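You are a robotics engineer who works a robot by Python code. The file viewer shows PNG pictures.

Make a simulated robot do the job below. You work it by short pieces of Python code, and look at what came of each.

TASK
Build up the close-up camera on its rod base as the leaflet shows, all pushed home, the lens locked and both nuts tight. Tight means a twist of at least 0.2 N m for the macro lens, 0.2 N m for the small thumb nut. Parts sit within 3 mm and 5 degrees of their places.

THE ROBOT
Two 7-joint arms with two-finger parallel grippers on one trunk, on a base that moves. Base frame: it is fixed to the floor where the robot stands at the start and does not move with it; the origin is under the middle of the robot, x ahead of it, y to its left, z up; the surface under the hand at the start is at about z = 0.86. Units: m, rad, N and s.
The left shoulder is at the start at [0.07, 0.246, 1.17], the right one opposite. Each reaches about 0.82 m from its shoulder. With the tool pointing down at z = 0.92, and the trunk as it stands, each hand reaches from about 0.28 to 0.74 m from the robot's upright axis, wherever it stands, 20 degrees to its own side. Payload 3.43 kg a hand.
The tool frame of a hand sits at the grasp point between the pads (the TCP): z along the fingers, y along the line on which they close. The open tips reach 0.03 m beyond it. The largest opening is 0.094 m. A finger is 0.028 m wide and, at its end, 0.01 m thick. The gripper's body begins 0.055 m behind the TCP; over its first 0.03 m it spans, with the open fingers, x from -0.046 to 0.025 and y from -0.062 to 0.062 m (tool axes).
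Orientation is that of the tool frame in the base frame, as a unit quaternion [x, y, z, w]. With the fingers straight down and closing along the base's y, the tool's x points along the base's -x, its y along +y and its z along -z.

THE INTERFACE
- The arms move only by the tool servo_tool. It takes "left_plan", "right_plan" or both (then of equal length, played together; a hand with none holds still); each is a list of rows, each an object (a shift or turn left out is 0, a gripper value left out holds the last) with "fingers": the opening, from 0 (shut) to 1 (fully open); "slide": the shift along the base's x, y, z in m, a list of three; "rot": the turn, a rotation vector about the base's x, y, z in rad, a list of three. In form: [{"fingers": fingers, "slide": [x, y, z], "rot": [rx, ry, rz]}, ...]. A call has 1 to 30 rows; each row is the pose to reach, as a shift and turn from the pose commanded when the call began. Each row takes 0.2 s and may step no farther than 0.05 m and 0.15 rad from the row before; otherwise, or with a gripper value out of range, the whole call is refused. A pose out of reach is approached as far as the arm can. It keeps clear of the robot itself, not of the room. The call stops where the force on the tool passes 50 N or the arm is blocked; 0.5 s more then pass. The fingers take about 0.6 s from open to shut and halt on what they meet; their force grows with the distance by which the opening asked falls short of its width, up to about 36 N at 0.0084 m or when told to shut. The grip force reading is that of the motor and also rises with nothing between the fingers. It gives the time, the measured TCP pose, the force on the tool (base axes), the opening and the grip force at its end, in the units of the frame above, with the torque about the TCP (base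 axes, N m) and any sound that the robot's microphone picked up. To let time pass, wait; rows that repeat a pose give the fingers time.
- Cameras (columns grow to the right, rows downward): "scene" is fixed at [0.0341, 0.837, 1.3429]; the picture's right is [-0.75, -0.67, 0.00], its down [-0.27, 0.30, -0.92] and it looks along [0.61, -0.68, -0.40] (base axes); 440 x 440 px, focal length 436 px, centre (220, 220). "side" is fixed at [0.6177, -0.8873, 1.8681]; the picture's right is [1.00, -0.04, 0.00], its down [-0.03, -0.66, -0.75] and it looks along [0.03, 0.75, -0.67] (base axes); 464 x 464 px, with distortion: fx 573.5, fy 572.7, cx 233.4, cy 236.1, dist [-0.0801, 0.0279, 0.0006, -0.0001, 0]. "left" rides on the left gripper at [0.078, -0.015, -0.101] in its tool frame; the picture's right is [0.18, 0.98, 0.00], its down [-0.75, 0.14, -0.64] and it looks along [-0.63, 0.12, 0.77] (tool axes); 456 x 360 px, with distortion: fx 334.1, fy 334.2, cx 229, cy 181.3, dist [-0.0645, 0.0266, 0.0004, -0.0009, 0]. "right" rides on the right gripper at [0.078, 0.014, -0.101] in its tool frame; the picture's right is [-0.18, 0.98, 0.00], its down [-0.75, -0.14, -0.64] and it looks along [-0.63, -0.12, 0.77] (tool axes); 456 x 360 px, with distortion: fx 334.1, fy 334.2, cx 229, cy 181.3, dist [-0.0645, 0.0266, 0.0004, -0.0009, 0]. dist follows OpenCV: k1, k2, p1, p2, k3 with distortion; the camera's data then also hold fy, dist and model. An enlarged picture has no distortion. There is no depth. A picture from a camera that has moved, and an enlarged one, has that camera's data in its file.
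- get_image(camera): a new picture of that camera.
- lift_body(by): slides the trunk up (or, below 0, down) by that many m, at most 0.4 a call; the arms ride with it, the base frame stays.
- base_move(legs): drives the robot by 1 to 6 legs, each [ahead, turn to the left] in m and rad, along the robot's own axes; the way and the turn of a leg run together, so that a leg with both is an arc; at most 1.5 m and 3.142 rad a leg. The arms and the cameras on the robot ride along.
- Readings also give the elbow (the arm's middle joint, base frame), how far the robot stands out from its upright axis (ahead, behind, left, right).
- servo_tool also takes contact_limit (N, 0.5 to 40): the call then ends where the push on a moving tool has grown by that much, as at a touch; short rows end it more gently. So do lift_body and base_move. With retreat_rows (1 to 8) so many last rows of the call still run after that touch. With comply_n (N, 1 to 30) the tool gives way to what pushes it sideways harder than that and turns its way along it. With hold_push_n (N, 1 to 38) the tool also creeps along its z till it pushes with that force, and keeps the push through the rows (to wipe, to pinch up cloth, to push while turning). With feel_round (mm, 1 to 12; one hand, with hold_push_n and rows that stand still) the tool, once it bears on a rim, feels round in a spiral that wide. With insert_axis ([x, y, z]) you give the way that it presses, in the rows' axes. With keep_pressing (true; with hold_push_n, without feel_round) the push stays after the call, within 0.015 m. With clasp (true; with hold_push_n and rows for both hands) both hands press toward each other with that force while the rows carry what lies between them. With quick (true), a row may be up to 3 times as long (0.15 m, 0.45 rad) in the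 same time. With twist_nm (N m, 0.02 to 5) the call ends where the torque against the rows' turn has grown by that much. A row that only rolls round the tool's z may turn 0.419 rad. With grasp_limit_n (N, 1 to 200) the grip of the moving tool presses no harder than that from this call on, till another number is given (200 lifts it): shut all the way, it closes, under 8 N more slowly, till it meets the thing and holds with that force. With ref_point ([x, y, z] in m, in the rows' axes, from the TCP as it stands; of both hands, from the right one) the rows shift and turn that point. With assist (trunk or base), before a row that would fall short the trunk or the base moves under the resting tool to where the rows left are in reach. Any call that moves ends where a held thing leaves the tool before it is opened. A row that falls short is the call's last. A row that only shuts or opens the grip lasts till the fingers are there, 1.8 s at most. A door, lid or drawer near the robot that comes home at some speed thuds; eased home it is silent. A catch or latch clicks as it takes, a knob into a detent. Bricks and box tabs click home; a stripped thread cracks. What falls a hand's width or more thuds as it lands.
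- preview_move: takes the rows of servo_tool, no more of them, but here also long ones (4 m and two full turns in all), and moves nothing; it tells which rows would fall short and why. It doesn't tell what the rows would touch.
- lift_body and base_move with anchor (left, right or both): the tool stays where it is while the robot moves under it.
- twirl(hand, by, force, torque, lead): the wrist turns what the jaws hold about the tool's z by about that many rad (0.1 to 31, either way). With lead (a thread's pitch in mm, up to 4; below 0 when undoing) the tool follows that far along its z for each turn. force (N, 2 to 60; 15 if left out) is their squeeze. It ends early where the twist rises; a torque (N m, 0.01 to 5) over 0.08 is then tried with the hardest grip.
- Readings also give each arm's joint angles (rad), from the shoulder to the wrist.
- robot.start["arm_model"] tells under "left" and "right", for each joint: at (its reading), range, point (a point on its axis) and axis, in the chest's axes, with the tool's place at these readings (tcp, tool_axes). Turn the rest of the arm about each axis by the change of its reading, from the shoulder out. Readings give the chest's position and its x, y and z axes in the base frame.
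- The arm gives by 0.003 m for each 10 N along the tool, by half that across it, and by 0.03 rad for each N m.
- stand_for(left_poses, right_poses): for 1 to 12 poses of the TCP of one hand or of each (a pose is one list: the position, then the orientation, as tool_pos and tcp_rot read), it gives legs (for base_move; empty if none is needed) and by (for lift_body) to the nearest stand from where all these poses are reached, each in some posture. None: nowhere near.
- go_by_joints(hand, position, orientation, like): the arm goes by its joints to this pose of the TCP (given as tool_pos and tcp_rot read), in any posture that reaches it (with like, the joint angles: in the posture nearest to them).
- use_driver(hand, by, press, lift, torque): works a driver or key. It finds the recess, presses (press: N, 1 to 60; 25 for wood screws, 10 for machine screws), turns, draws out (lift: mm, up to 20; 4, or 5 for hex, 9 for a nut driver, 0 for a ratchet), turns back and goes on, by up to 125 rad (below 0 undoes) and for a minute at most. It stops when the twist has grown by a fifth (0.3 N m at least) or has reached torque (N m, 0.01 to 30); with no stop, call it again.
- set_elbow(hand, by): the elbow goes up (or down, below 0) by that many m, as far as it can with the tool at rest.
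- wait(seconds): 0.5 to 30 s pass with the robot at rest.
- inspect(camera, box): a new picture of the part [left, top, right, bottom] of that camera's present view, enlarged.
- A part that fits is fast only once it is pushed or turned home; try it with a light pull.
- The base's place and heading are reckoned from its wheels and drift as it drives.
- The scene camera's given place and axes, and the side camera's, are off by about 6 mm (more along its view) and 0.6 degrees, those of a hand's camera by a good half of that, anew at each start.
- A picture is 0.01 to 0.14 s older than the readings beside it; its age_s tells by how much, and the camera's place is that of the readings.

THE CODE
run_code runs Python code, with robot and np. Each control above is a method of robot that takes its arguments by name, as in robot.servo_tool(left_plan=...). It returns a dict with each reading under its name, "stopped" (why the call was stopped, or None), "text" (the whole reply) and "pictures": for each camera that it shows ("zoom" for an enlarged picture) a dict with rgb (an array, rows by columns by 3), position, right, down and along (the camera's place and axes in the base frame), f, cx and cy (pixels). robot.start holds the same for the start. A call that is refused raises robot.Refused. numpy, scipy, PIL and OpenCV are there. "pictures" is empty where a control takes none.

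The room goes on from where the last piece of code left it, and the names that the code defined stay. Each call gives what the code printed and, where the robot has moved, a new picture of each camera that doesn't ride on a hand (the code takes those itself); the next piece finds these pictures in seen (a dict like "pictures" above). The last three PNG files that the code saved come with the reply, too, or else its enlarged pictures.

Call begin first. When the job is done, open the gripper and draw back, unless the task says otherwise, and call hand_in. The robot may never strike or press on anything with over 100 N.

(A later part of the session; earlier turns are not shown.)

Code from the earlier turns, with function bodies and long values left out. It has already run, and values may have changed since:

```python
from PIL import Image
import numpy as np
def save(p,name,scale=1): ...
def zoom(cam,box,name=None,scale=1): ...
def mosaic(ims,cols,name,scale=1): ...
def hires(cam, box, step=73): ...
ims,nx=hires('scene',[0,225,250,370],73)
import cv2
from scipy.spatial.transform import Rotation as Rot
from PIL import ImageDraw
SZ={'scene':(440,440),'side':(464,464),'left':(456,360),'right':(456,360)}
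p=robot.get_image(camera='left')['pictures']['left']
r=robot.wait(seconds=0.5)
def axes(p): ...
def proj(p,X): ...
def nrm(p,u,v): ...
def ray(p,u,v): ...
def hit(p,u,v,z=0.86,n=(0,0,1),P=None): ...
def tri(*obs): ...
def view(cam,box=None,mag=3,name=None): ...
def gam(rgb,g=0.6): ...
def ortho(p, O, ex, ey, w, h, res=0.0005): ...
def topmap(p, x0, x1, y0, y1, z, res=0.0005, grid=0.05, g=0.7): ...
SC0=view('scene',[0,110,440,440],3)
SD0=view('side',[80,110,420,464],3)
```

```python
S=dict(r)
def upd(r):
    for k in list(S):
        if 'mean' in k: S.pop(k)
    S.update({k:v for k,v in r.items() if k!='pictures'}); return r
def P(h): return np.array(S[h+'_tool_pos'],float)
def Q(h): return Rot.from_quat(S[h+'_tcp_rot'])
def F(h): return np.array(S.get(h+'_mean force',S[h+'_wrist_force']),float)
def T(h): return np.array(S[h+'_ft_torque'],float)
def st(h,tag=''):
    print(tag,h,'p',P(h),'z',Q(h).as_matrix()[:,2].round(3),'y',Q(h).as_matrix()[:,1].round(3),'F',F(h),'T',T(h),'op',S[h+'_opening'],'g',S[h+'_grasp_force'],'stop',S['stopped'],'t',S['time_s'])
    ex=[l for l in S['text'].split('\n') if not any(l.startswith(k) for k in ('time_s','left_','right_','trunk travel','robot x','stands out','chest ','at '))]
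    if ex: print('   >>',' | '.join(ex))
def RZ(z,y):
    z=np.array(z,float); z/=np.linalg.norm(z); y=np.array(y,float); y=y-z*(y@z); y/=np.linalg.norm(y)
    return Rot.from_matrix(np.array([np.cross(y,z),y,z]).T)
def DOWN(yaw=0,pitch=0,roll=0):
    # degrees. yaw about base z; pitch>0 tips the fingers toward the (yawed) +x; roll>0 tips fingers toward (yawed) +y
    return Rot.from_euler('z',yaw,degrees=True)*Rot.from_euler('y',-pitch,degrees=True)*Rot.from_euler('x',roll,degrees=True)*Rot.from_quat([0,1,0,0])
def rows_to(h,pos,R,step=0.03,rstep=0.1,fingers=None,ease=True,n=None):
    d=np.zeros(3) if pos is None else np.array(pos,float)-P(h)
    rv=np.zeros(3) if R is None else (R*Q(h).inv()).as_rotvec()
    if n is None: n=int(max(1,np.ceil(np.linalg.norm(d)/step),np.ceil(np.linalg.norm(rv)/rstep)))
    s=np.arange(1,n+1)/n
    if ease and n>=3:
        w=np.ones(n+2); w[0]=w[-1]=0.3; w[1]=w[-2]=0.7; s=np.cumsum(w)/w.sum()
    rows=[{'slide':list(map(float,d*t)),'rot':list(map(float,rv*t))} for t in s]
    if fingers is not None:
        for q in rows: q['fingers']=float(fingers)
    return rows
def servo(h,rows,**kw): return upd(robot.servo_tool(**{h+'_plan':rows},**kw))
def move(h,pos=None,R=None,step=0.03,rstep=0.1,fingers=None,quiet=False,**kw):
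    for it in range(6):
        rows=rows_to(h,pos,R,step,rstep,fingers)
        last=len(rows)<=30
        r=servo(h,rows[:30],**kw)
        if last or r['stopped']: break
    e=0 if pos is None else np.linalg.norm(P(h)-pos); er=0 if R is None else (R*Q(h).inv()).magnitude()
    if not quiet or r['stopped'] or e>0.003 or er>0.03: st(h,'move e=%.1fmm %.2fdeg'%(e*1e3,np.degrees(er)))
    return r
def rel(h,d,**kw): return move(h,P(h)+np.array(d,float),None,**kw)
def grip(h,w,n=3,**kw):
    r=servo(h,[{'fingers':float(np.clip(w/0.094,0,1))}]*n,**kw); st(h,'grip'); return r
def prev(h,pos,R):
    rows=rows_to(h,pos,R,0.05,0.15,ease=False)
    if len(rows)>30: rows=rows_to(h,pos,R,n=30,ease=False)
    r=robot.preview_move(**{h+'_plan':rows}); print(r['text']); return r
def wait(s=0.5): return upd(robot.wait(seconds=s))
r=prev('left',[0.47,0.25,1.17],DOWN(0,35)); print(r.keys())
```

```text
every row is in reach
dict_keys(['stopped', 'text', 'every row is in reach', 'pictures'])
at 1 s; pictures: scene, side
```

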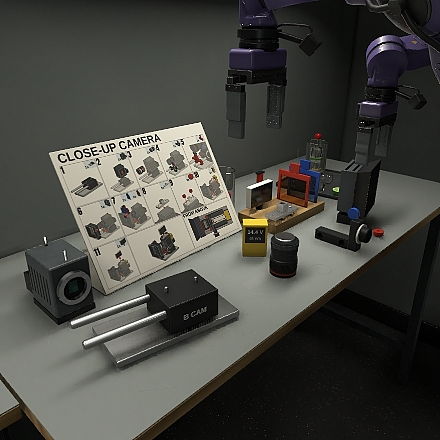

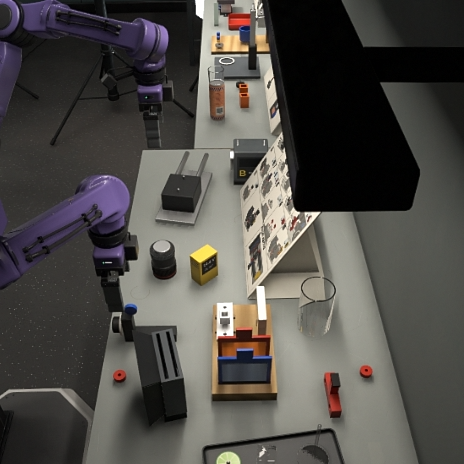

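```python
move('left',[0.52,0.23,1.2],DOWN(0,42))
L1=view('left',None,3,'a.png')
print(S['left_joint angles'])
```

```text
move e=1.4mm 0.24deg left p [0.5187 0.2302 1.1995] z [ 0.668  0.001 -0.744] y [-0.004  1.    -0.001] F [0.2 0.  0. ] T [0.03 0.02 0.04] op 0.0942 g 0.0 stop None t 3.1
   >> left joints allow a turn about the tool's z of: [4.538, -1.571]
[2.719, 0.977, 0.838, 2.096, -1.182, -1.333, 1.41]
at 3 s; pictures: scene, side, a.png
```

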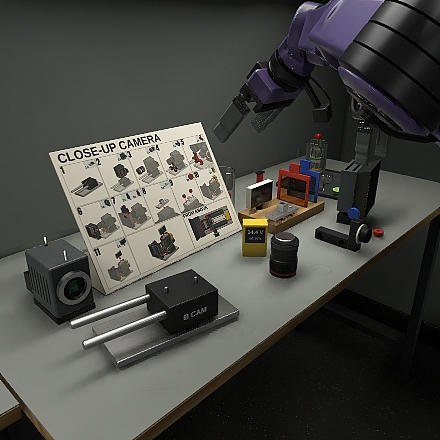

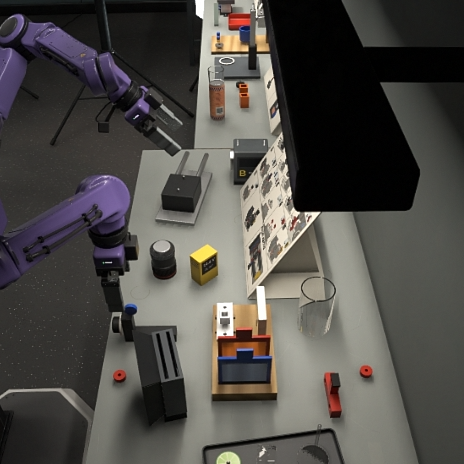

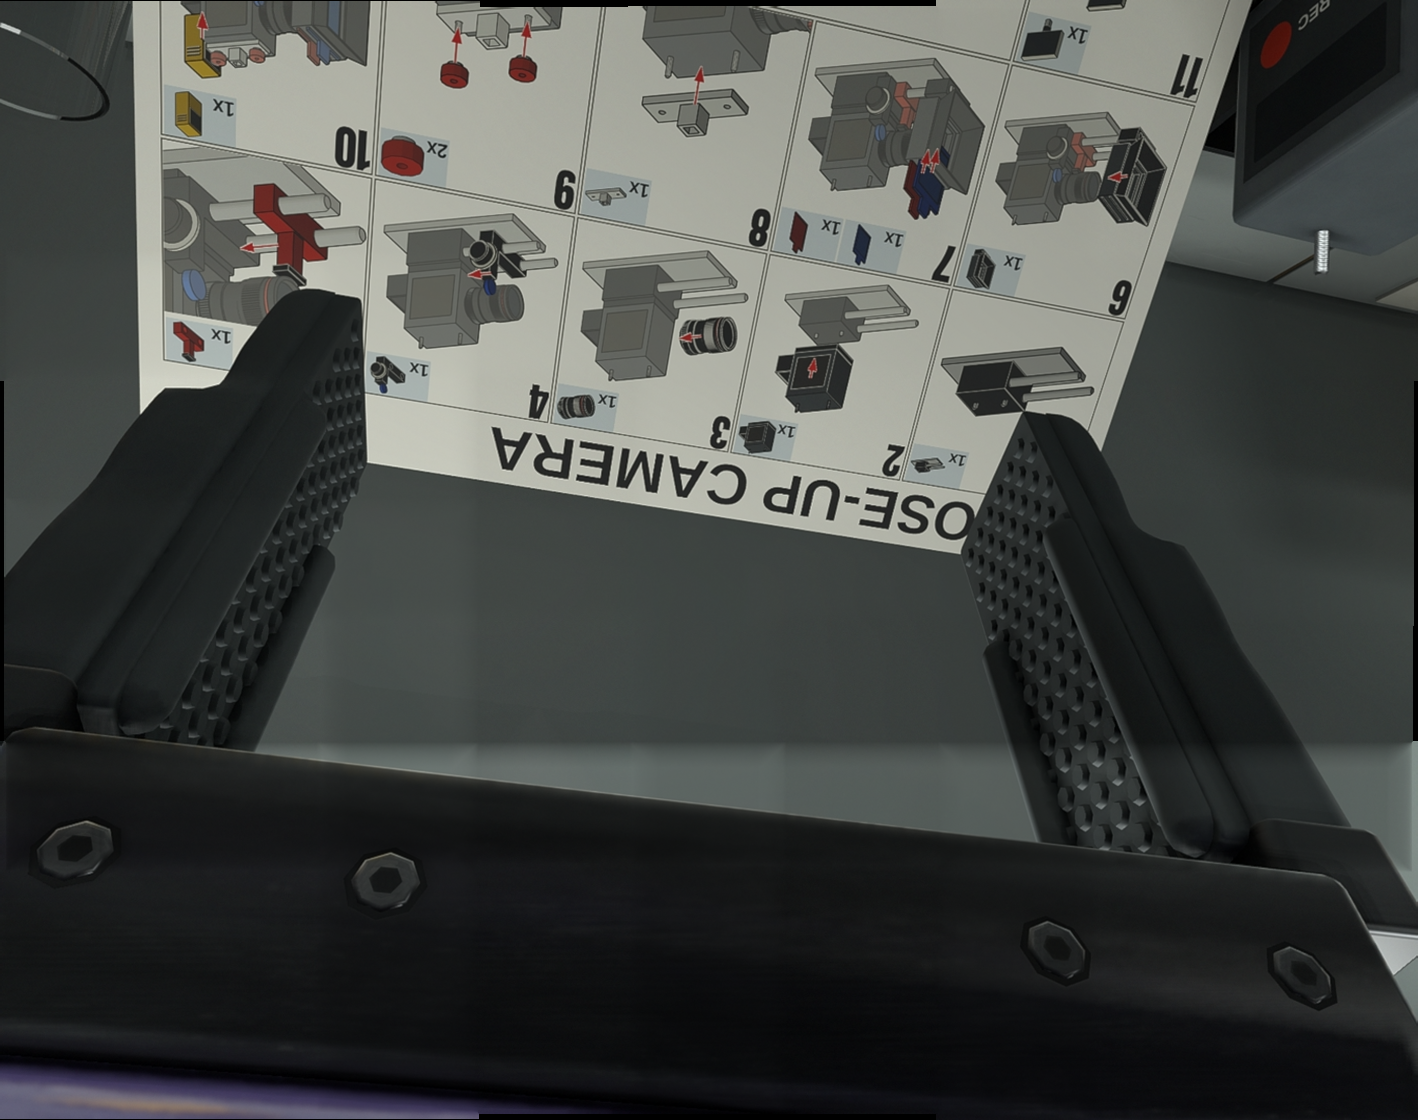

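```python
v=view('left',[45,0,400,150],5); save(v['rgb'][::-1,::-1],'a.png')
move('left',[0.56,0.2,1.12],DOWN(0,25))
v=view('left',[60,0,430,190],4.5); save(v['rgb'][::-1,::-1],'b.png')
print(S['left_joint angles'],S['left_elbow'])
```

```text
move e=1.3mm 0.41deg left p [0.5606 0.1989 1.1198] z [ 0.425  0.005 -0.905] y [0.001 1.    0.006] F [-0.7 -0.5 -0.5] T [ 0.02 -0.03 -0.03] op 0.0942 g 0.0 stop None t 4.6
   >> left joints allow a turn about the tool's z of: [4.538, -2.967]
[2.454, 0.721, 0.846, 1.822, -0.963, -1.302, 1.281] [0.2324, 0.4203, 1.331]
at 5 s; pictures: scene, side, a.png, b.png
```

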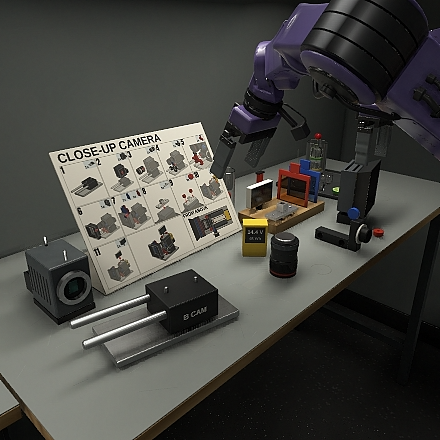

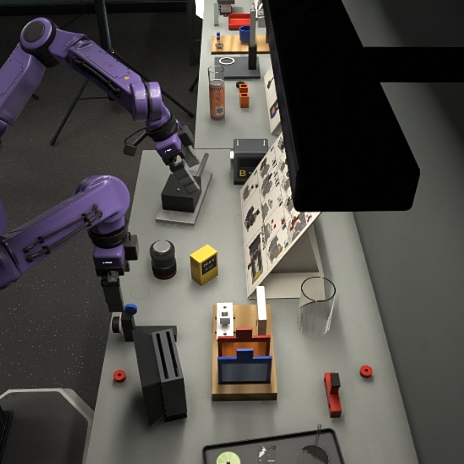

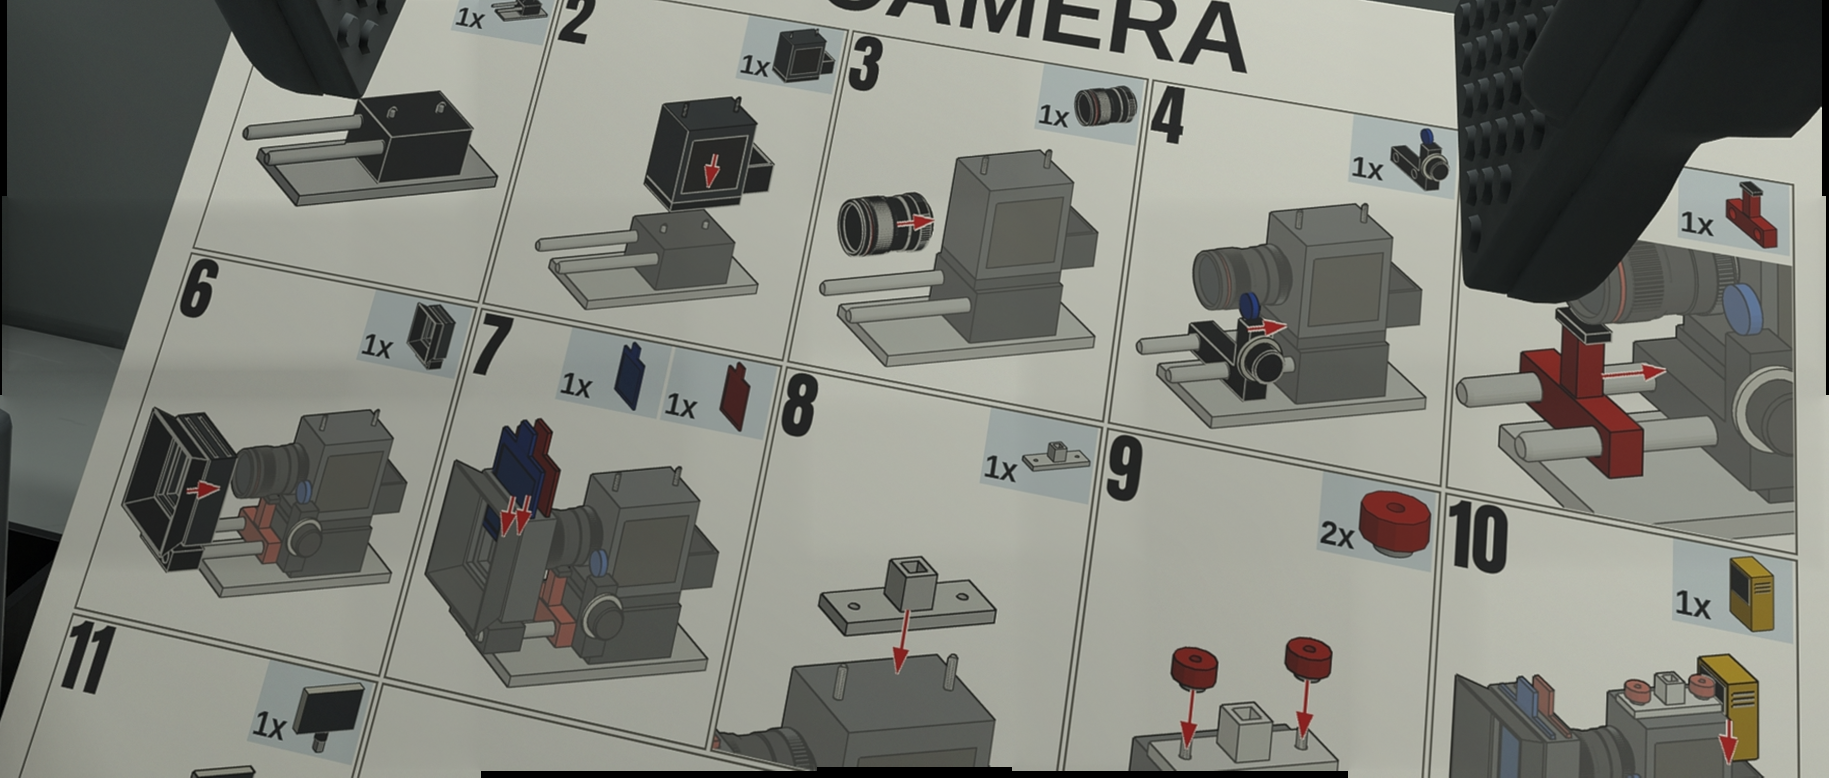

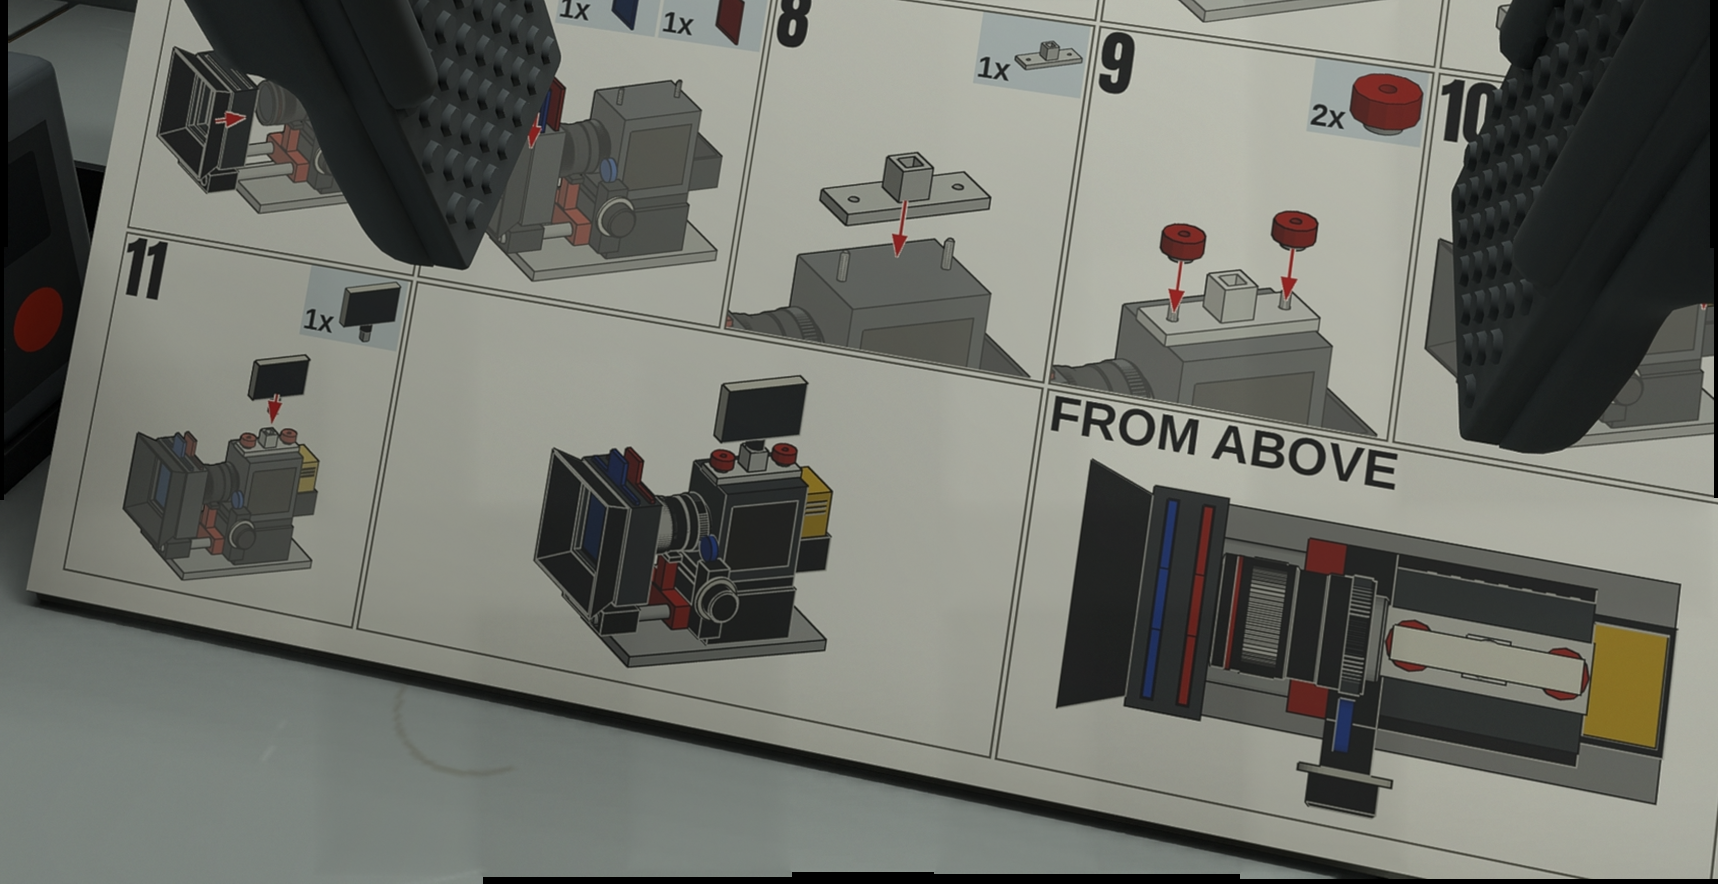

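```python
def look_pose(h,target,R,dist,uv=(229,80)):
    # TCP position so that the hand camera sees target at pixel uv from distance dist
    cp=np.array([0.078,-0.015 if h=='left' else 0.014,-0.101]); sg=1 if h=='left' else -1
    A=np.array([[0.18*sg,0.98,0],[-0.75,0.14*sg,-0.64],[-0.63,0.12*sg,0.77]])
    d=A.T@np.array([(uv[0]-229)/334,(uv[1]-181)/334,1]); d/=np.linalg.norm(d)
    return np.array(target)-R.apply(cp+d*dist)
def shot(h,box=(0,0,456,250),mag=2.5,name=None):
    v=view(h,list(box),mag); v['tp']=P(h); v['tq']=Q(h); v['h']=h
    if name: save(gam(v['rgb'],.75),name)
    return v
LC=np.array([0.75,0.24,0.97])
cal=[]
poses=[(DOWN(0,25),0.40),(DOWN(0,5),0.40),(DOWN(25,15),0.42),(DOWN(-30,15),0.42),(DOWN(0,45),0.36),(DOWN(0,25)*Rot.from_rotvec([0,0,0.8]),0.4),(DOWN(0,25)*Rot.from_rotvec([0,0,-0.8]),0.4),(DOWN(0,20),0.3)]
for R,d in poses: print(look_pose('left',LC,R,d))
```

```text
[0.5683 0.2253 1.1799]
[0.651  0.2253 1.2293]
[0.6166 0.16   1.224 ]
[0.608  0.3034 1.224 ]
[0.5444 0.2283 1.0899]
[0.5797 0.2843 1.1851]
[0.5987 0.1753 1.194 ]
[0.6549 0.2328 1.1216]
at 5 s; pictures: none, as the robot has not moved
```

```python
cal=[]
poses=[(DOWN(0,25),0.42),(DOWN(0,8),0.42),(DOWN(25,15),0.44),(DOWN(-30,15),0.44),(DOWN(0,45),0.36),(DOWN(0,25)*Rot.from_rotvec([0,0,0.8]),0.42),(DOWN(0,25)*Rot.from_rotvec([0,0,-0.8]),0.42),(DOWN(0,20),0.31)]
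for R,d in poses:
    move('left',look_pose('left',LC,R,d),R); wait(0.5); cal.append(shot('left'))
mosaic([cv2.resize(c['rgb'],None,fx=.4,fy=.4) for c in cal],3,'a.png')
```

```text
move e=0.6mm 0.31deg left p [0.5532 0.2243 1.1934] z [ 0.42  -0.003 -0.908] y [ 0.004  1.    -0.001] F [-0.1 -0.1  0.5] T [-0.03  0.03 -0.04] op 0.0942 g 0.1 stop None t 6.2
   >> left joints allow a turn about the tool's z of: [4.538, -2.618]
move e=0.3mm 0.33deg left p [0.6273 0.2236 1.241 ] z [ 0.136 -0.002 -0.991] y [ 0.004  1.    -0.002] F [ 0.  -0.2 -0.1] T [ 0.03 -0.01 -0.05] op 0.0942 g 0.1 stop None t 8.1
   >> left joints allow a turn about the tool's z of: [4.712, -2.443]
move e=1.4mm 0.44deg left p [0.6063 0.153  1.2385] z [ 0.233  0.103 -0.967] y [-0.424  0.905 -0.006] F [ 0.5  0.2 -0.8] T [-0.02  0.   -0.01] op 0.0942 g 0.2 stop None t 10.4
   >> left joints allow a turn about the tool's z of: [5.236, -1.92]
move e=1.9mm 0.32deg left p [0.5972 0.3092 1.2413] z [ 0.226 -0.13  -0.965] y [ 0.496  0.869 -0.001] F [0.4 0.6 0.9] T [ 0.   -0.01  0.03] op 0.0942 g 0.1 stop None t 13.7
   >> left joints allow a turn about the tool's z of: [4.189, -3.316]
move e=2.2mm 0.21deg left p [0.5423 0.2283 1.0907] z [ 0.709 -0.001 -0.705] y [0.002 1.    0.001] F [-0.5  0.3  0.7] T [-0.04  0.04  0.03] op 0.0942 g 0.1 stop None t 16.6
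   >> left joints allow a turn about the tool's z of: [4.538, -1.396]
move e=2.3mm 0.12deg left p [0.5678 0.2884 1.1977] z [ 0.424  0.001 -0.906] y [0.649 0.697 0.305] F [ 0.   0.6 -0.5] T [ 0.   -0.04 -0.03] op 0.0942 g 0.1 stop None t 19.8
   >> left joints allow a turn about the tool's z of: [3.491, -4.014]
move e=2.3mm 0.50deg left p [0.5874 0.1707 1.2101] z [ 0.419  0.008 -0.908] y [-0.654  0.697 -0.296] F [-0.2 -0.6 -0.7] T [0.   0.02 0.01] op 0.0942 g 0.0 stop None t 24.5
   >> left joints allow a turn about the tool's z of: [5.76, -1.92]
move e=2.3mm 0.72deg left p [0.6471 0.2301 1.1284] z [ 0.333 -0.008 -0.943] y [-0.001  1.    -0.008] F [-1.1 -0.3  0.2] T [0.03 0.03 0.02] op 0.0942 g 0.0 stop None t 27.6
   >> left joints allow a turn about the tool's z of: [4.189, -2.967]
at 28 s; pictures: scene, side, a.png
```

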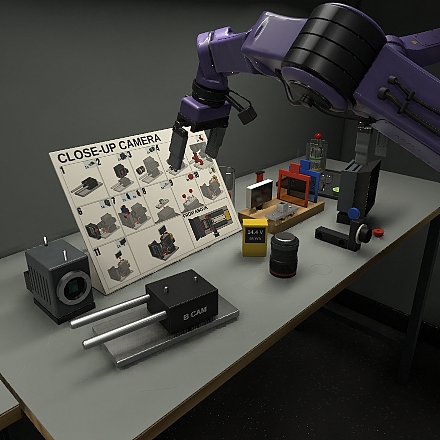

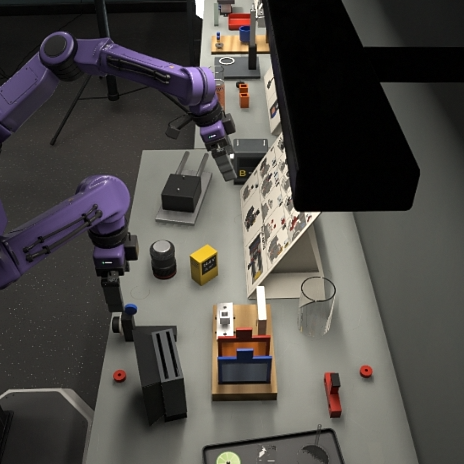

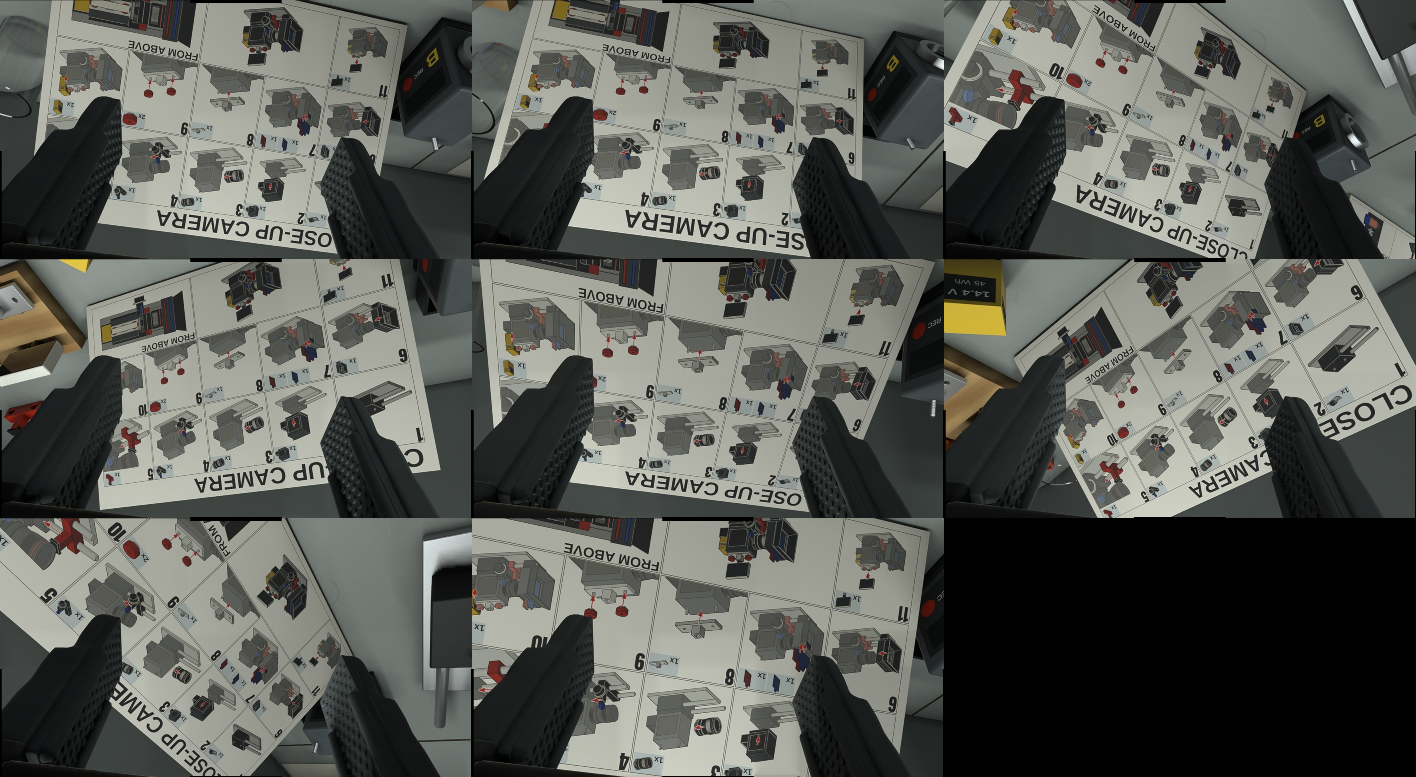

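```python
move('left',[0.45,0.45,1.2],DOWN(0,0))
calR=[]
LC2=np.array([0.75,0.16,0.97])
move('right',[0.45,-0.08,1.2],DOWN(0,0))
poses=[(DOWN(20,25),0.42),(DOWN(20,10),0.44),(DOWN(45,15),0.44),(DOWN(0,20),0.44),(DOWN(20,45),0.36),(DOWN(20,25)*Rot.from_rotvec([0,0,0.7]),0.42),(DOWN(20,25)*Rot.from_rotvec([0,0,-0.7]),0.42),(DOWN(25,25),0.32)]
for R,d in poses:
    move('right',look_pose('right',LC2,R,d),R); wait(0.5); calR.append(shot('right'))
mosaic([cv2.resize(c['rgb'],None,fx=.4,fy=.4) for c in calR],3,'a.png')
```

```text
move e=1.7mm 0.53deg left p [0.4504 0.4499 1.2017] z [ 0.008 -0.002 -1.   ] y [ 0.004  1.    -0.002] F [-0.8 -0.3  0.1] T [-0.02 -0.02  0.02] op 0.0942 g 0.1 stop None t 31.2
   >> left joints allow a turn about the tool's z of: [4.538, -1.92]
move e=1.0mm 0.11deg right p [ 0.45   -0.0793  1.2007] z [ 0.    -0.002 -1.   ] y [ 0.     1.    -0.002] F [-0.2  0.1  1.4] T [-0.01  0.   -0.02] op 0.0939 g 0.1 stop None t 32.7
   >> right joints allow a turn about the tool's z of: [6.109, -0.175]
move e=1.2mm 0.47deg right p [0.5585 0.1093 1.1929] z [ 0.393  0.148 -0.908] y [-0.338  0.941  0.006] F [0.  0.1 0.2] T [-0.01  0.03  0.05] op 0.0939 g 0.1 stop None t 35.3
   >> right joints allow a turn about the tool's z of: [5.76, -0.175]
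move e=61.4mm 11.26deg right p [0.5721 0.114  1.2069] z [ 0.338  0.13  -0.932] y [-0.348  0.938  0.005] F [ 0.4 -0.9  0.1] T [-0.02 -0.02  0.  ] op 0.0939 g 0.0 stop None t 36.7
   >> right hand out of reach, approached as far as the arm can: row 2 (row 2: joint 7 at its end (1 is at the shoulder); short by 0.007 m and 0.017 rad) | right joints allow a turn about the tool's z of: [5.934, 0.0]
move e=76.8mm 25.58deg right p [0.5743 0.1102 1.21  ] z [ 0.34   0.13  -0.931] y [-0.346  0.938  0.005] F [-0.5 -0.1  0.4] T [0.   0.01 0.01] op 0.0939 g 0.1 stop None t 37.8
   >> right hand out of reach, approached as far as the arm can: row 2 (row 2: joint 7 at its end (1 is at the shoulder); short by 0.012 m and 0.087 rad) | right joints allow a turn about the tool's z of: [5.934, 0.0]
move e=44.2mm 12.70deg right p [0.5682 0.136  1.2159] z [ 0.349  0.082 -0.933] y [-0.219  0.976  0.004] F [1.3 0.2 1.2] T [-0.02  0.02  0.05] op 0.0939 g 0.0 stop None t 39.5
   >> right hand out of reach, approached as far as the arm can: row 3 (row 3: the arm would meet the robot's body; short by 0.009 m and 0.052 rad) | right joints allow a turn about the tool's z of: [2.094, 0.0]
move e=1.3mm 0.44deg right p [0.5529 0.1015 1.0887] z [ 0.664  0.247 -0.706] y [-0.342  0.94   0.008] F [-0.1  1.4  0.4] T [ 0.01 -0.01  0.  ] op 0.0939 g 0.2 stop None t 41.8
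   >> right joints allow a turn about the tool's z of: [6.283, -1.047]
move e=1.5mm 0.33deg right p [0.5683 0.1664 1.2053] z [ 0.396  0.143 -0.907] y [0.283 0.921 0.269] F [-0.4  0.3 -0.2] T [ 0.01 -0.01  0.02] op 0.0939 g 0.0 stop None t 45.2
   >> right joints allow a turn about the tool's z of: [5.236, -0.175]
move e=45.7mm 33.98deg right p [0.58   0.1022 1.2011] z [ 0.399  0.138 -0.906] y [-0.429  0.902 -0.051] F [-0.2  0.  -0.4] T [-0.01 -0.01  0.01] op 0.0939 g 0.1 stop None t 48.2
   >> right hand out of reach, approached as far as the arm can: row 10 (row 10: joint 7 at its end (1 is at the shoulder); short by 0.007 m and 0.087 rad) | right joints allow a turn about the tool's z of: [5.934, 0.0]
move e=60.8mm 1.88deg right p [0.5996 0.1069 1.1748] z [ 0.402  0.157 -0.902] y [-0.424  0.905 -0.031] F [ 0.4 -0.3 -0.1] T [-0.03  0.   -0.01] op 0.0939 g 0.0 stop None t 49.8
   >> right hand out of reach, approached as far as the arm can: row 3 (row 3: joint 7 at its end (1 is at the shoulder); short by 0.012 m and 0.0 rad) | right joints allow a turn about the tool's z of: [5.934, 0.0]
at 50 s; pictures: scene, side, a.png
```

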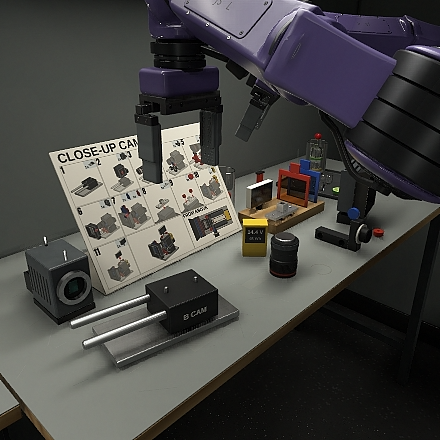

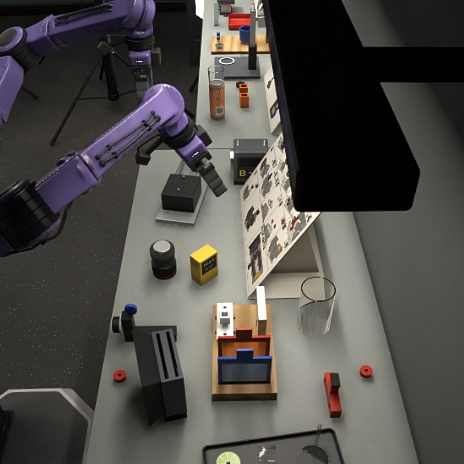

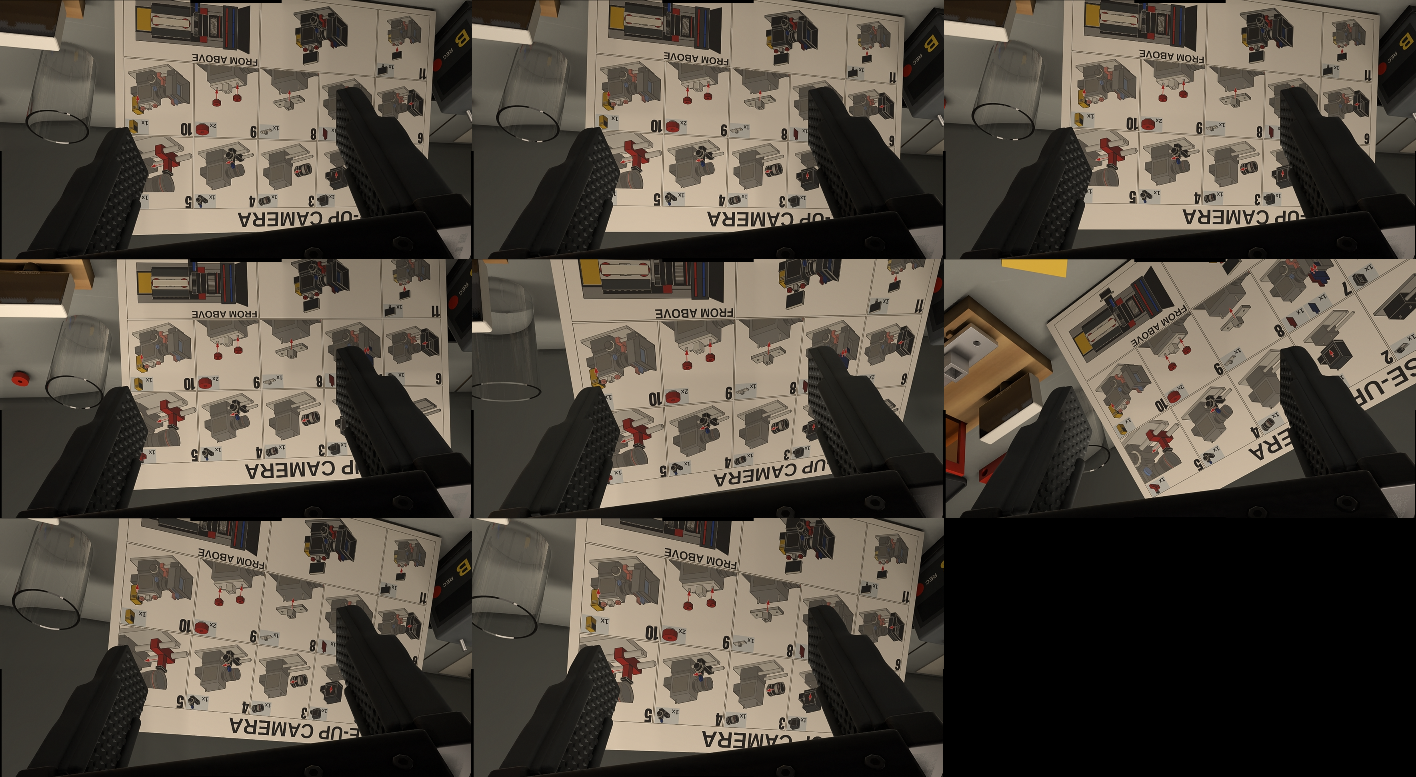

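```python
from scipy.optimize import least_squares
sift=cv2.SIFT_create(4000)
def gray(v): return cv2.cvtColor(v['rgb'] if isinstance(v,dict) else v,cv2.COLOR_RGB2GRAY)
def match(a,b):
    ka,da=sift.detectAndCompute(gray(a),None); kb,db=sift.detectAndCompute(gray(b),None)
    m=[x for x,y in cv2.BFMatcher().knnMatch(da,db,k=2) if x.distance<0.7*y.distance]
    A=np.array([ka[x.queryIdx].pt for x in m])+.5; B=np.array([kb[x.trainIdx].pt for x in m])+.5
    return A,B
A,B=match(cal[2],cal[3]); H,mk=cv2.findHomography(A,B,cv2.RANSAC,2.0); mk=mk[:,0]>0
X=np.array([tri((cal[2],*a),(cal[3],*b))[0] for a,b in zip(A[mk],B[mk])]); print(len(X))
c0=X.mean(0); n0=np.linalg.svd(X-c0)[2][2]; n0*=-np.sign(n0[0]); print(c0,n0)
ex=np.array([0,-1,0.]); ex-=n0*(ex@n0); ex/=np.linalg.norm(ex); ey=np.cross(ex,n0); 
if ey[2]>0: ey=-ey
O=hit(SC0,146,128,n=n0,P=c0)-ex*0.01-ey*0.01; print(O,ex,ey)
res=0.0004
def lo(v): return ortho(v,O,ex,ey,0.46,0.33,res)
mosaic([cv2.resize(lo(v),None,fx=.55,fy=.55) for v in [cal[0],cal[2],calR[0],SC0]],2,'a.png')
```

```text
334
[0.7921 0.2215 1.0539] [-0.8663  0.0131  0.4993]
[0.8408 0.4489 1.1324] [-0.0113 -0.9999  0.0065] [-0.4994  0.     -0.8664]
at 50 s; pictures: a.png
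```

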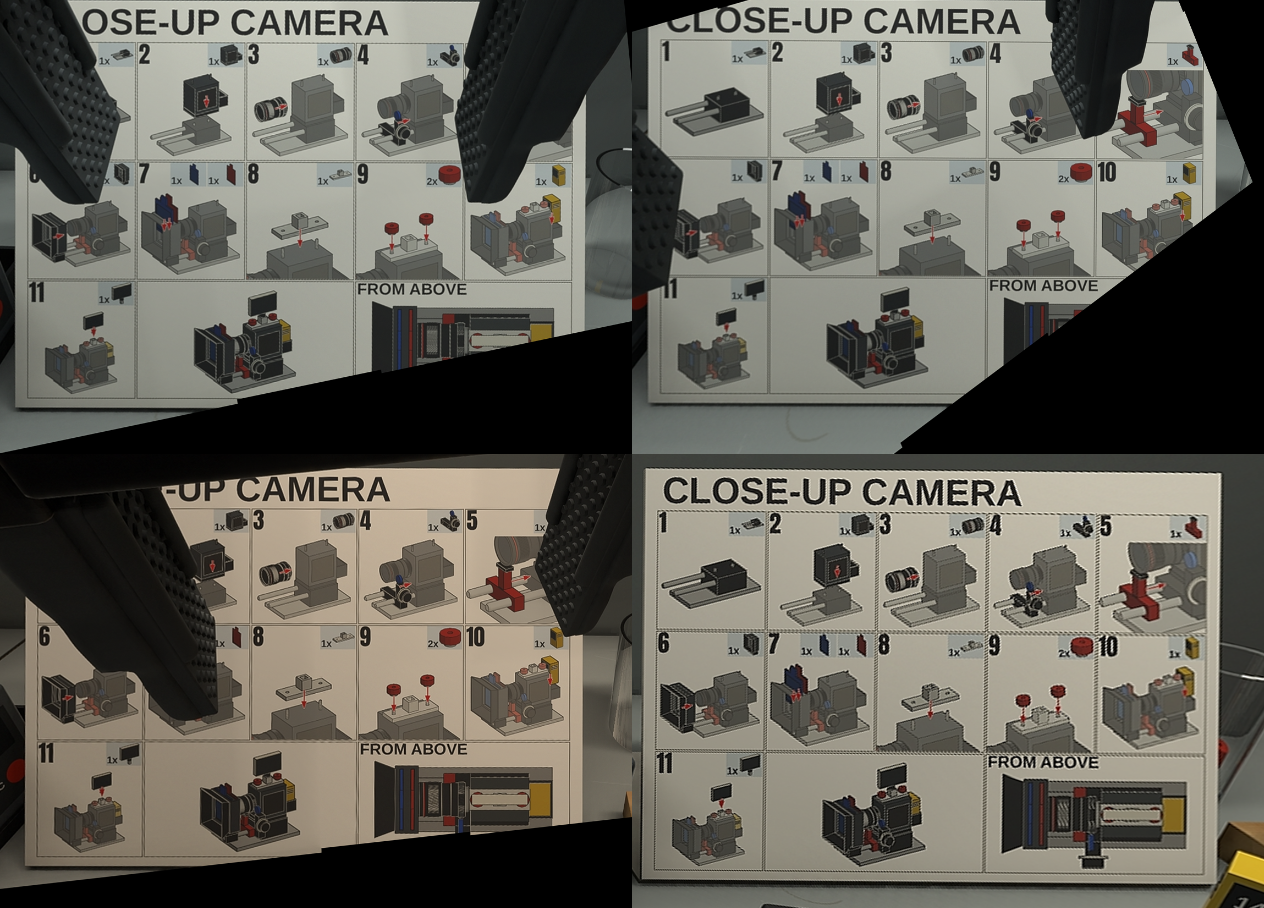

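```python
ref=lo(SC0); gref=gray(ref)
msk=np.zeros_like(gref); msk[40:760,30:1050]=255
pts=cv2.goodFeaturesToTrack(gref,260,0.03,22,mask=msk,blockSize=9)[:,0].round().astype(int)
def track(v):
    g=gray(lo(v)); out={}; hw=16; sr=40
    gp=cv2.copyMakeBorder(g,80,80,80,80,cv2.BORDER_CONSTANT)
    for k,(x,y) in enumerate(pts):
        t=gref[y-hw:y+hw+1,x-hw:x+hw+1]
        m=cv2.matchTemplate(gp[y+80-hw-sr:y+80+hw+sr+1,x+80-hw-sr:x+80+hw+sr+1],t,cv2.TM_CCOEFF_NORMED)
        _,mx,_,(i,j)=cv2.minMaxLoc(m)
        if mx>0.8 and 0<i<2*sr and 0<j<2*sr:
            di=0.5*(m[j,i-1]-m[j,i+1])/(m[j,i-1]-2*mx+m[j,i+1]); dj=0.5*(m[j-1,i]-m[j+1,i])/(m[j-1,i]-2*mx+m[j+1,i])
            out[k]=np.array([x+i-sr+di+.5,y+j-sr+dj+.5])
    ks=np.array(list(out)); B=np.array([out[k] for k in ks])
    H,mk=cv2.findHomography(pts[ks]+.5,B,cv2.RANSAC,1.0); mk=mk[:,0]>0
    X=O+B[mk,:1]*res*ex+B[mk,1:]*res*ey
    return ks[mk],proj(v,X)
views=cal+calR+[SC0]
TR=[track(v) for v in views]; print([len(t[0]) for t in TR])
def corr(v,d):
    w=dict(v); A=axes(v)
    w['position']=np.array(v['position'])+A.T@d[:3]
    A2=Rot.from_rotvec(d[3:6]).as_matrix().T@A
    w['right'],w['down'],w['along']=A2
    if len(d)>6: w['f']=v['f']*(1+d[6])
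    return w
def unpack(x):
    D={'left':x[0:6],'right':x[6:12],'scene':x[12:18]}
    pl=x[18:21]; s=corr(SC0,D['scene'])
    n=n0+pl[0]*ex+pl[1]*ey; Pp=c0+pl[2]*n0
    uv=proj(SC0,O+(pts[:,:1]+.5)*res*ex+(pts[:,1:]+.5)*res*ey)
    d=np.c_[(uv-[s['cx'],s['cy']])/s['f'],np.ones(len(uv))]@axes(s); o=s['position']
    X=o+d*(((Pp-o)@n)/(d@n))[:,None]
    return D,X
def resid(x,det=False):
    D,X=unpack(x); rs=[]
    for v,(ks,uv) in zip(views[:-1],TR[:-1]):
        rs.append((proj(corr(v,D[v['cam']]),X[ks])-uv))
    if det: return rs
    return np.r_[np.concatenate(rs).ravel(),x[:18]/np.tile([.004]*3+[.007]*3,3)*3]
sol=least_squares(resid,np.zeros(21),x_scale=0.003)
D,XL=unpack(sol.x); print(D, sol.x[18:])
for r_ in resid(sol.x,True): print(r_.mean(0),r_.std(0))
```

```text
[196, 98, 169, 204, 181, 192, 170, 126, 170, 169, 171, 169, 161, 141, 173, 154, 260]
{'left': array([ 0.0014, -0.0059,  0.0019,  0.001 ,  0.0027,  0.0175]), 'right': array([ 0.0025,  0.0009, -0.0069,  0.0016, -0.0031,  0.0196]), 'scene': array([-0.008 , -0.0144,  0.004 , -0.0118,  0.0008,  0.0068])} [ 0.0029 -0.0024 -0.0048]
[-1.0208  0.062 ] [0.5068 0.3516]
[ 1.4661 -1.8837] [0.6032 0.3312]
[-1.0226  0.7438] [0.2465 0.1899]
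[-0.5396  1.2092] [0.4363 0.8606]
[2.0139 0.2587] [0.787  0.3778]
[ 0.3102 -1.0986] [0.5341 0.6329]
[0.8743 0.2942] [0.4404 0.4916]
[-1.7773 -0.5952] [0.4484 0.4802]
[-0.2083 -0.5786] [0.227 0.259]
[-1.072  -0.5514] [0.3295 0.5677]
[-0.5381  1.7002] [0.5444 0.7474]
[ 1.0043 -1.7735] [0.3344 0.4208]
[1.483  0.5376] [0.4603 0.5182]
[0.8101 1.1725] [0.4702 0.3916]
[-0.7926 -0.3198] [0.3513 0.355 ]
[-0.6358 -0.0505] [0.5485 0.2875]
at 50 s; pictures: none, as the robot has not moved
```

```python
CAL=dict(D); CAL['side']=np.zeros(6)
_view=view
def view(cam,box=None,mag=3,name=None,g=.75):
    v=_view(cam,box,mag); w=corr(v,CAL[cam]); w['raw']={k:v[k] for k in v if k!='rgb'}
    if name: save(gam(w['rgb'],g),name)
    return w
def draw(v,polys=(),points=(),name=None,g=.75,scale=1,col=(0,255,0)):
    im=gam(v['rgb'],g).copy()
    if scale!=1: im=cv2.resize(im,None,fx=scale,fy=scale,interpolation=cv2.INTER_CUBIC)
    for pl in polys:
        uv=proj(v,np.array(pl))*scale-.5; cv2.polylines(im,[np.round(uv*16).astype(np.int32)],False,col,1,cv2.LINE_AA,4)
    for X in points:
        u=proj(v,np.array(X))*scale-.5; cv2.drawMarker(im,tuple(int(round(t)) for t in u),(255,0,255),cv2.MARKER_CROSS,9,1)
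    if name: save(im,name)
    return im
def pads(h):
    w=S[h+'_opening']/2
    return [P(h)+Q(h).apply([[-.014,s*w,0],[-.014,s*w,.03],[.014,s*w,.03],[.014,s*w,0]]) for s in(-1,1)]
move('right',[0.45,-0.15,1.2],DOWN(0,0))
a=shot('right',mag=2); b=shot('left',mag=2)
mosaic([draw(a,pads('right'),g=.5),draw(b,pads('left'),g=.5)],1,'a.png')
move('right',[0.42,-0.15,1.2],DOWN(-90,0),rstep=.14); move('right',[0.42,-0.1,1.2],DOWN(-175,0),rstep=.14)
v=view('right',[0,0,456,260],2,'b.png',.5)
```

```text
move e=1.2mm 0.28deg right p [ 0.4497 -0.151   1.2006] z [ 0.002 -0.004 -1.   ] y [ 0.002  1.    -0.004] F [-0.3  0.3 -0.2] T [-0.03  0.01 -0.04] op 0.0939 g 0.0 stop None t 53.2
   >> right joints allow a turn about the tool's z of: [5.934, 0.0]
move e=1.3mm 0.58deg right p [ 0.4204 -0.1496  1.1988] z [ 0.008 -0.    -1.   ] y [ 1.    -0.006  0.008] F [-0.4  0.   0.7] T [0.   0.02 0.03] op 0.0939 g 0.0 stop None t 56.5
   >> right joints allow a turn about the tool's z of: [4.189, -1.745]
move e=1.8mm 0.37deg right p [ 0.419  -0.0997  1.2015] z [ 0.006 -0.002 -1.   ] y [ 0.088 -0.996  0.002] F [ 0.3 -0.4  0. ] T [-0.01 -0.01 -0.03] op 0.0939 g 0.0 stop None t 59.6
   >> right joints allow a turn about the tool's z of: [2.618, -3.316]
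at 60 s; pictures: scene, side, a.png, b.png
```

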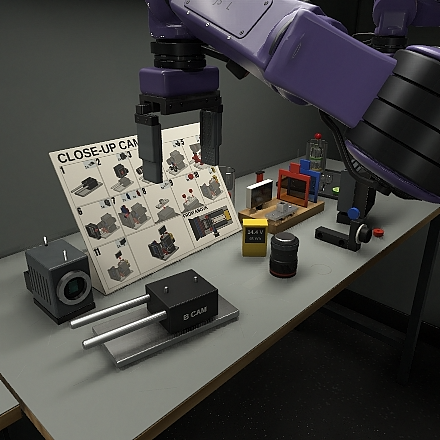

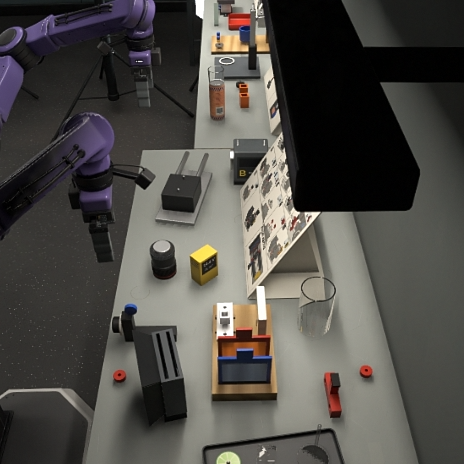

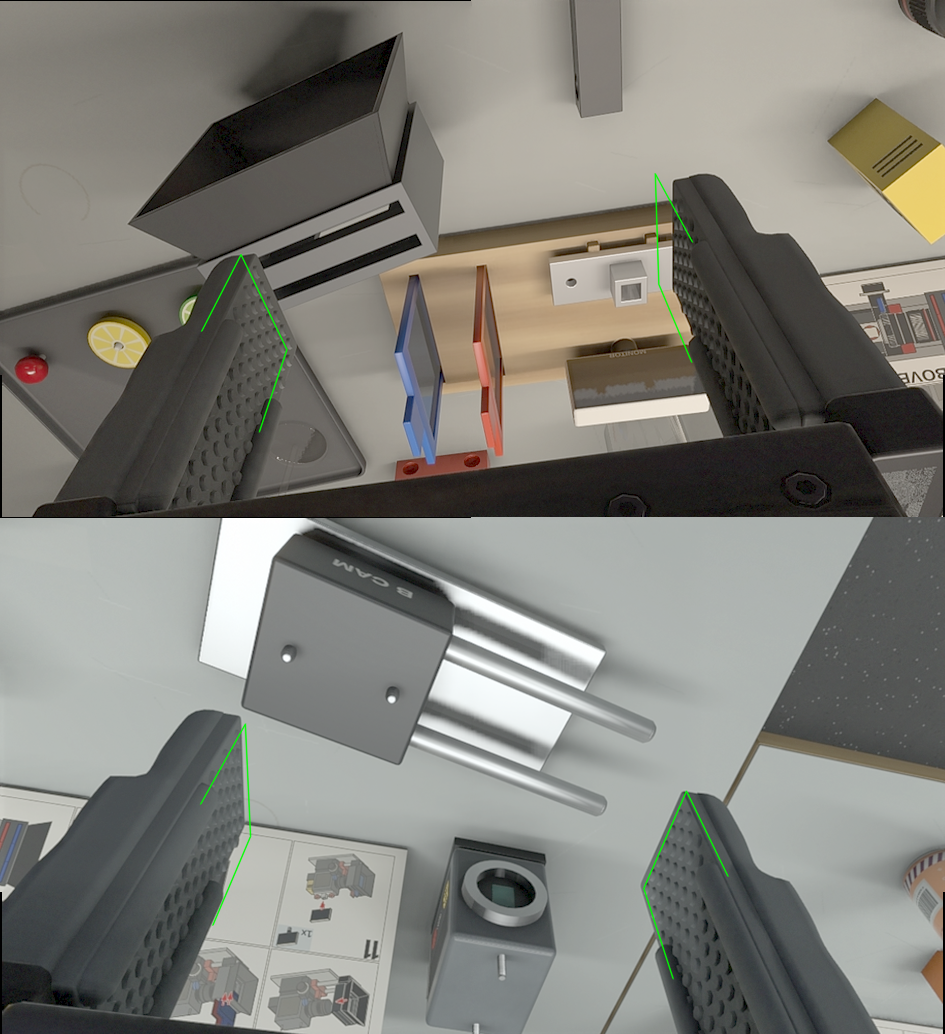

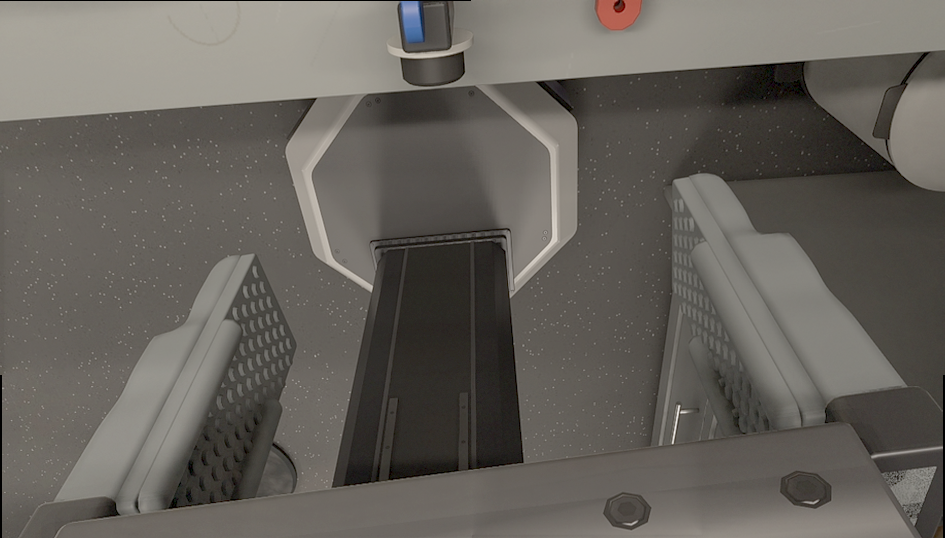

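```python
move('right',[0.42,-0.1,1.2],DOWN(-175,35),rstep=.14)
a=view('right',[0,0,456,260],1.5)
move('right',[0.42,-0.1,1.2],DOWN(-175,0),rstep=.14)
move('right',[0.42,-0.15,1.2],DOWN(-90,0),rstep=.14)
b=view('right',[0,0,456,260],1.5)
move('left',[0.45,0.45,1.25],DOWN(0,85))
c=view('left',[0,0,456,260],1.5); LAMP1=c
move('left',[0.35,0.45,1.2],DOWN(90,0))
d=view('left',[0,0,456,260],1.5)
mosaic([gam(x['rgb'],.5) for x in (a,b,c,d)],2,'a.png')
```

```text
move e=1.1mm 0.49deg right p [ 0.4208 -0.1001  1.1992] z [-0.578 -0.046 -0.815] y [ 0.087 -0.996 -0.005] F [-0.9  0.1  0.6] T [ 0.02 -0.01 -0.01] op 0.0939 g 0.1 stop None t 61.6
   >> right joints allow a turn about the tool's z of: [3.84, -2.793]
move e=1.5mm 0.51deg right p [ 0.4215 -0.1     1.2002] z [ 0.008  0.004 -1.   ] y [ 0.088 -0.996 -0.004] F [ 0.4 -0.1  0.1] T [ 0.01 -0.01  0.  ] op 0.0939 g 0.1 stop None t 63.6
   >> right joints allow a turn about the tool's z of: [2.618, -3.316]
move e=0.7mm 0.23deg right p [ 0.4194 -0.1501  1.1997] z [ 0.003 -0.003 -1.   ] y [1.    0.    0.003] F [ 0.2 -0.1  0. ] T [-0.02  0.02 -0.04] op 0.0939 g 0.1 stop None t 66.5
   >> right joints allow a turn about the tool's z of: [4.189, -1.745]
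move e=2.4mm 0.41deg left p [0.4495 0.4503 1.2477] z [ 0.996  0.003 -0.09 ] y [-0.003  1.    -0.006] F [-0.4 -0.4  0.1] T [-0.02  0.   -0.01] op 0.0942 g 0.1 stop None t 70.2
   >> left joints allow a turn about the tool's z of: [3.665, -2.443]
move e=22.1mm 22.58deg left p [0.369  0.4532 1.2109] z [ 0.241  0.186 -0.953] y [-0.947  0.261 -0.189] F [ 1.  -0.2  0.9] T [-0.01  0.   -0.02] op 0.0942 g 0.0 stop None t 74.7
   >> left hand out of reach, approached as far as the arm can: row 19 (row 19: joint 6, 7 at its end (1 is at the shoulder); short by 0.006 m and 0.105 rad) | left joints allow a turn about the tool's z of: [5.934, 0.0]
at 75 s; pictures: scene, side, a.png
```

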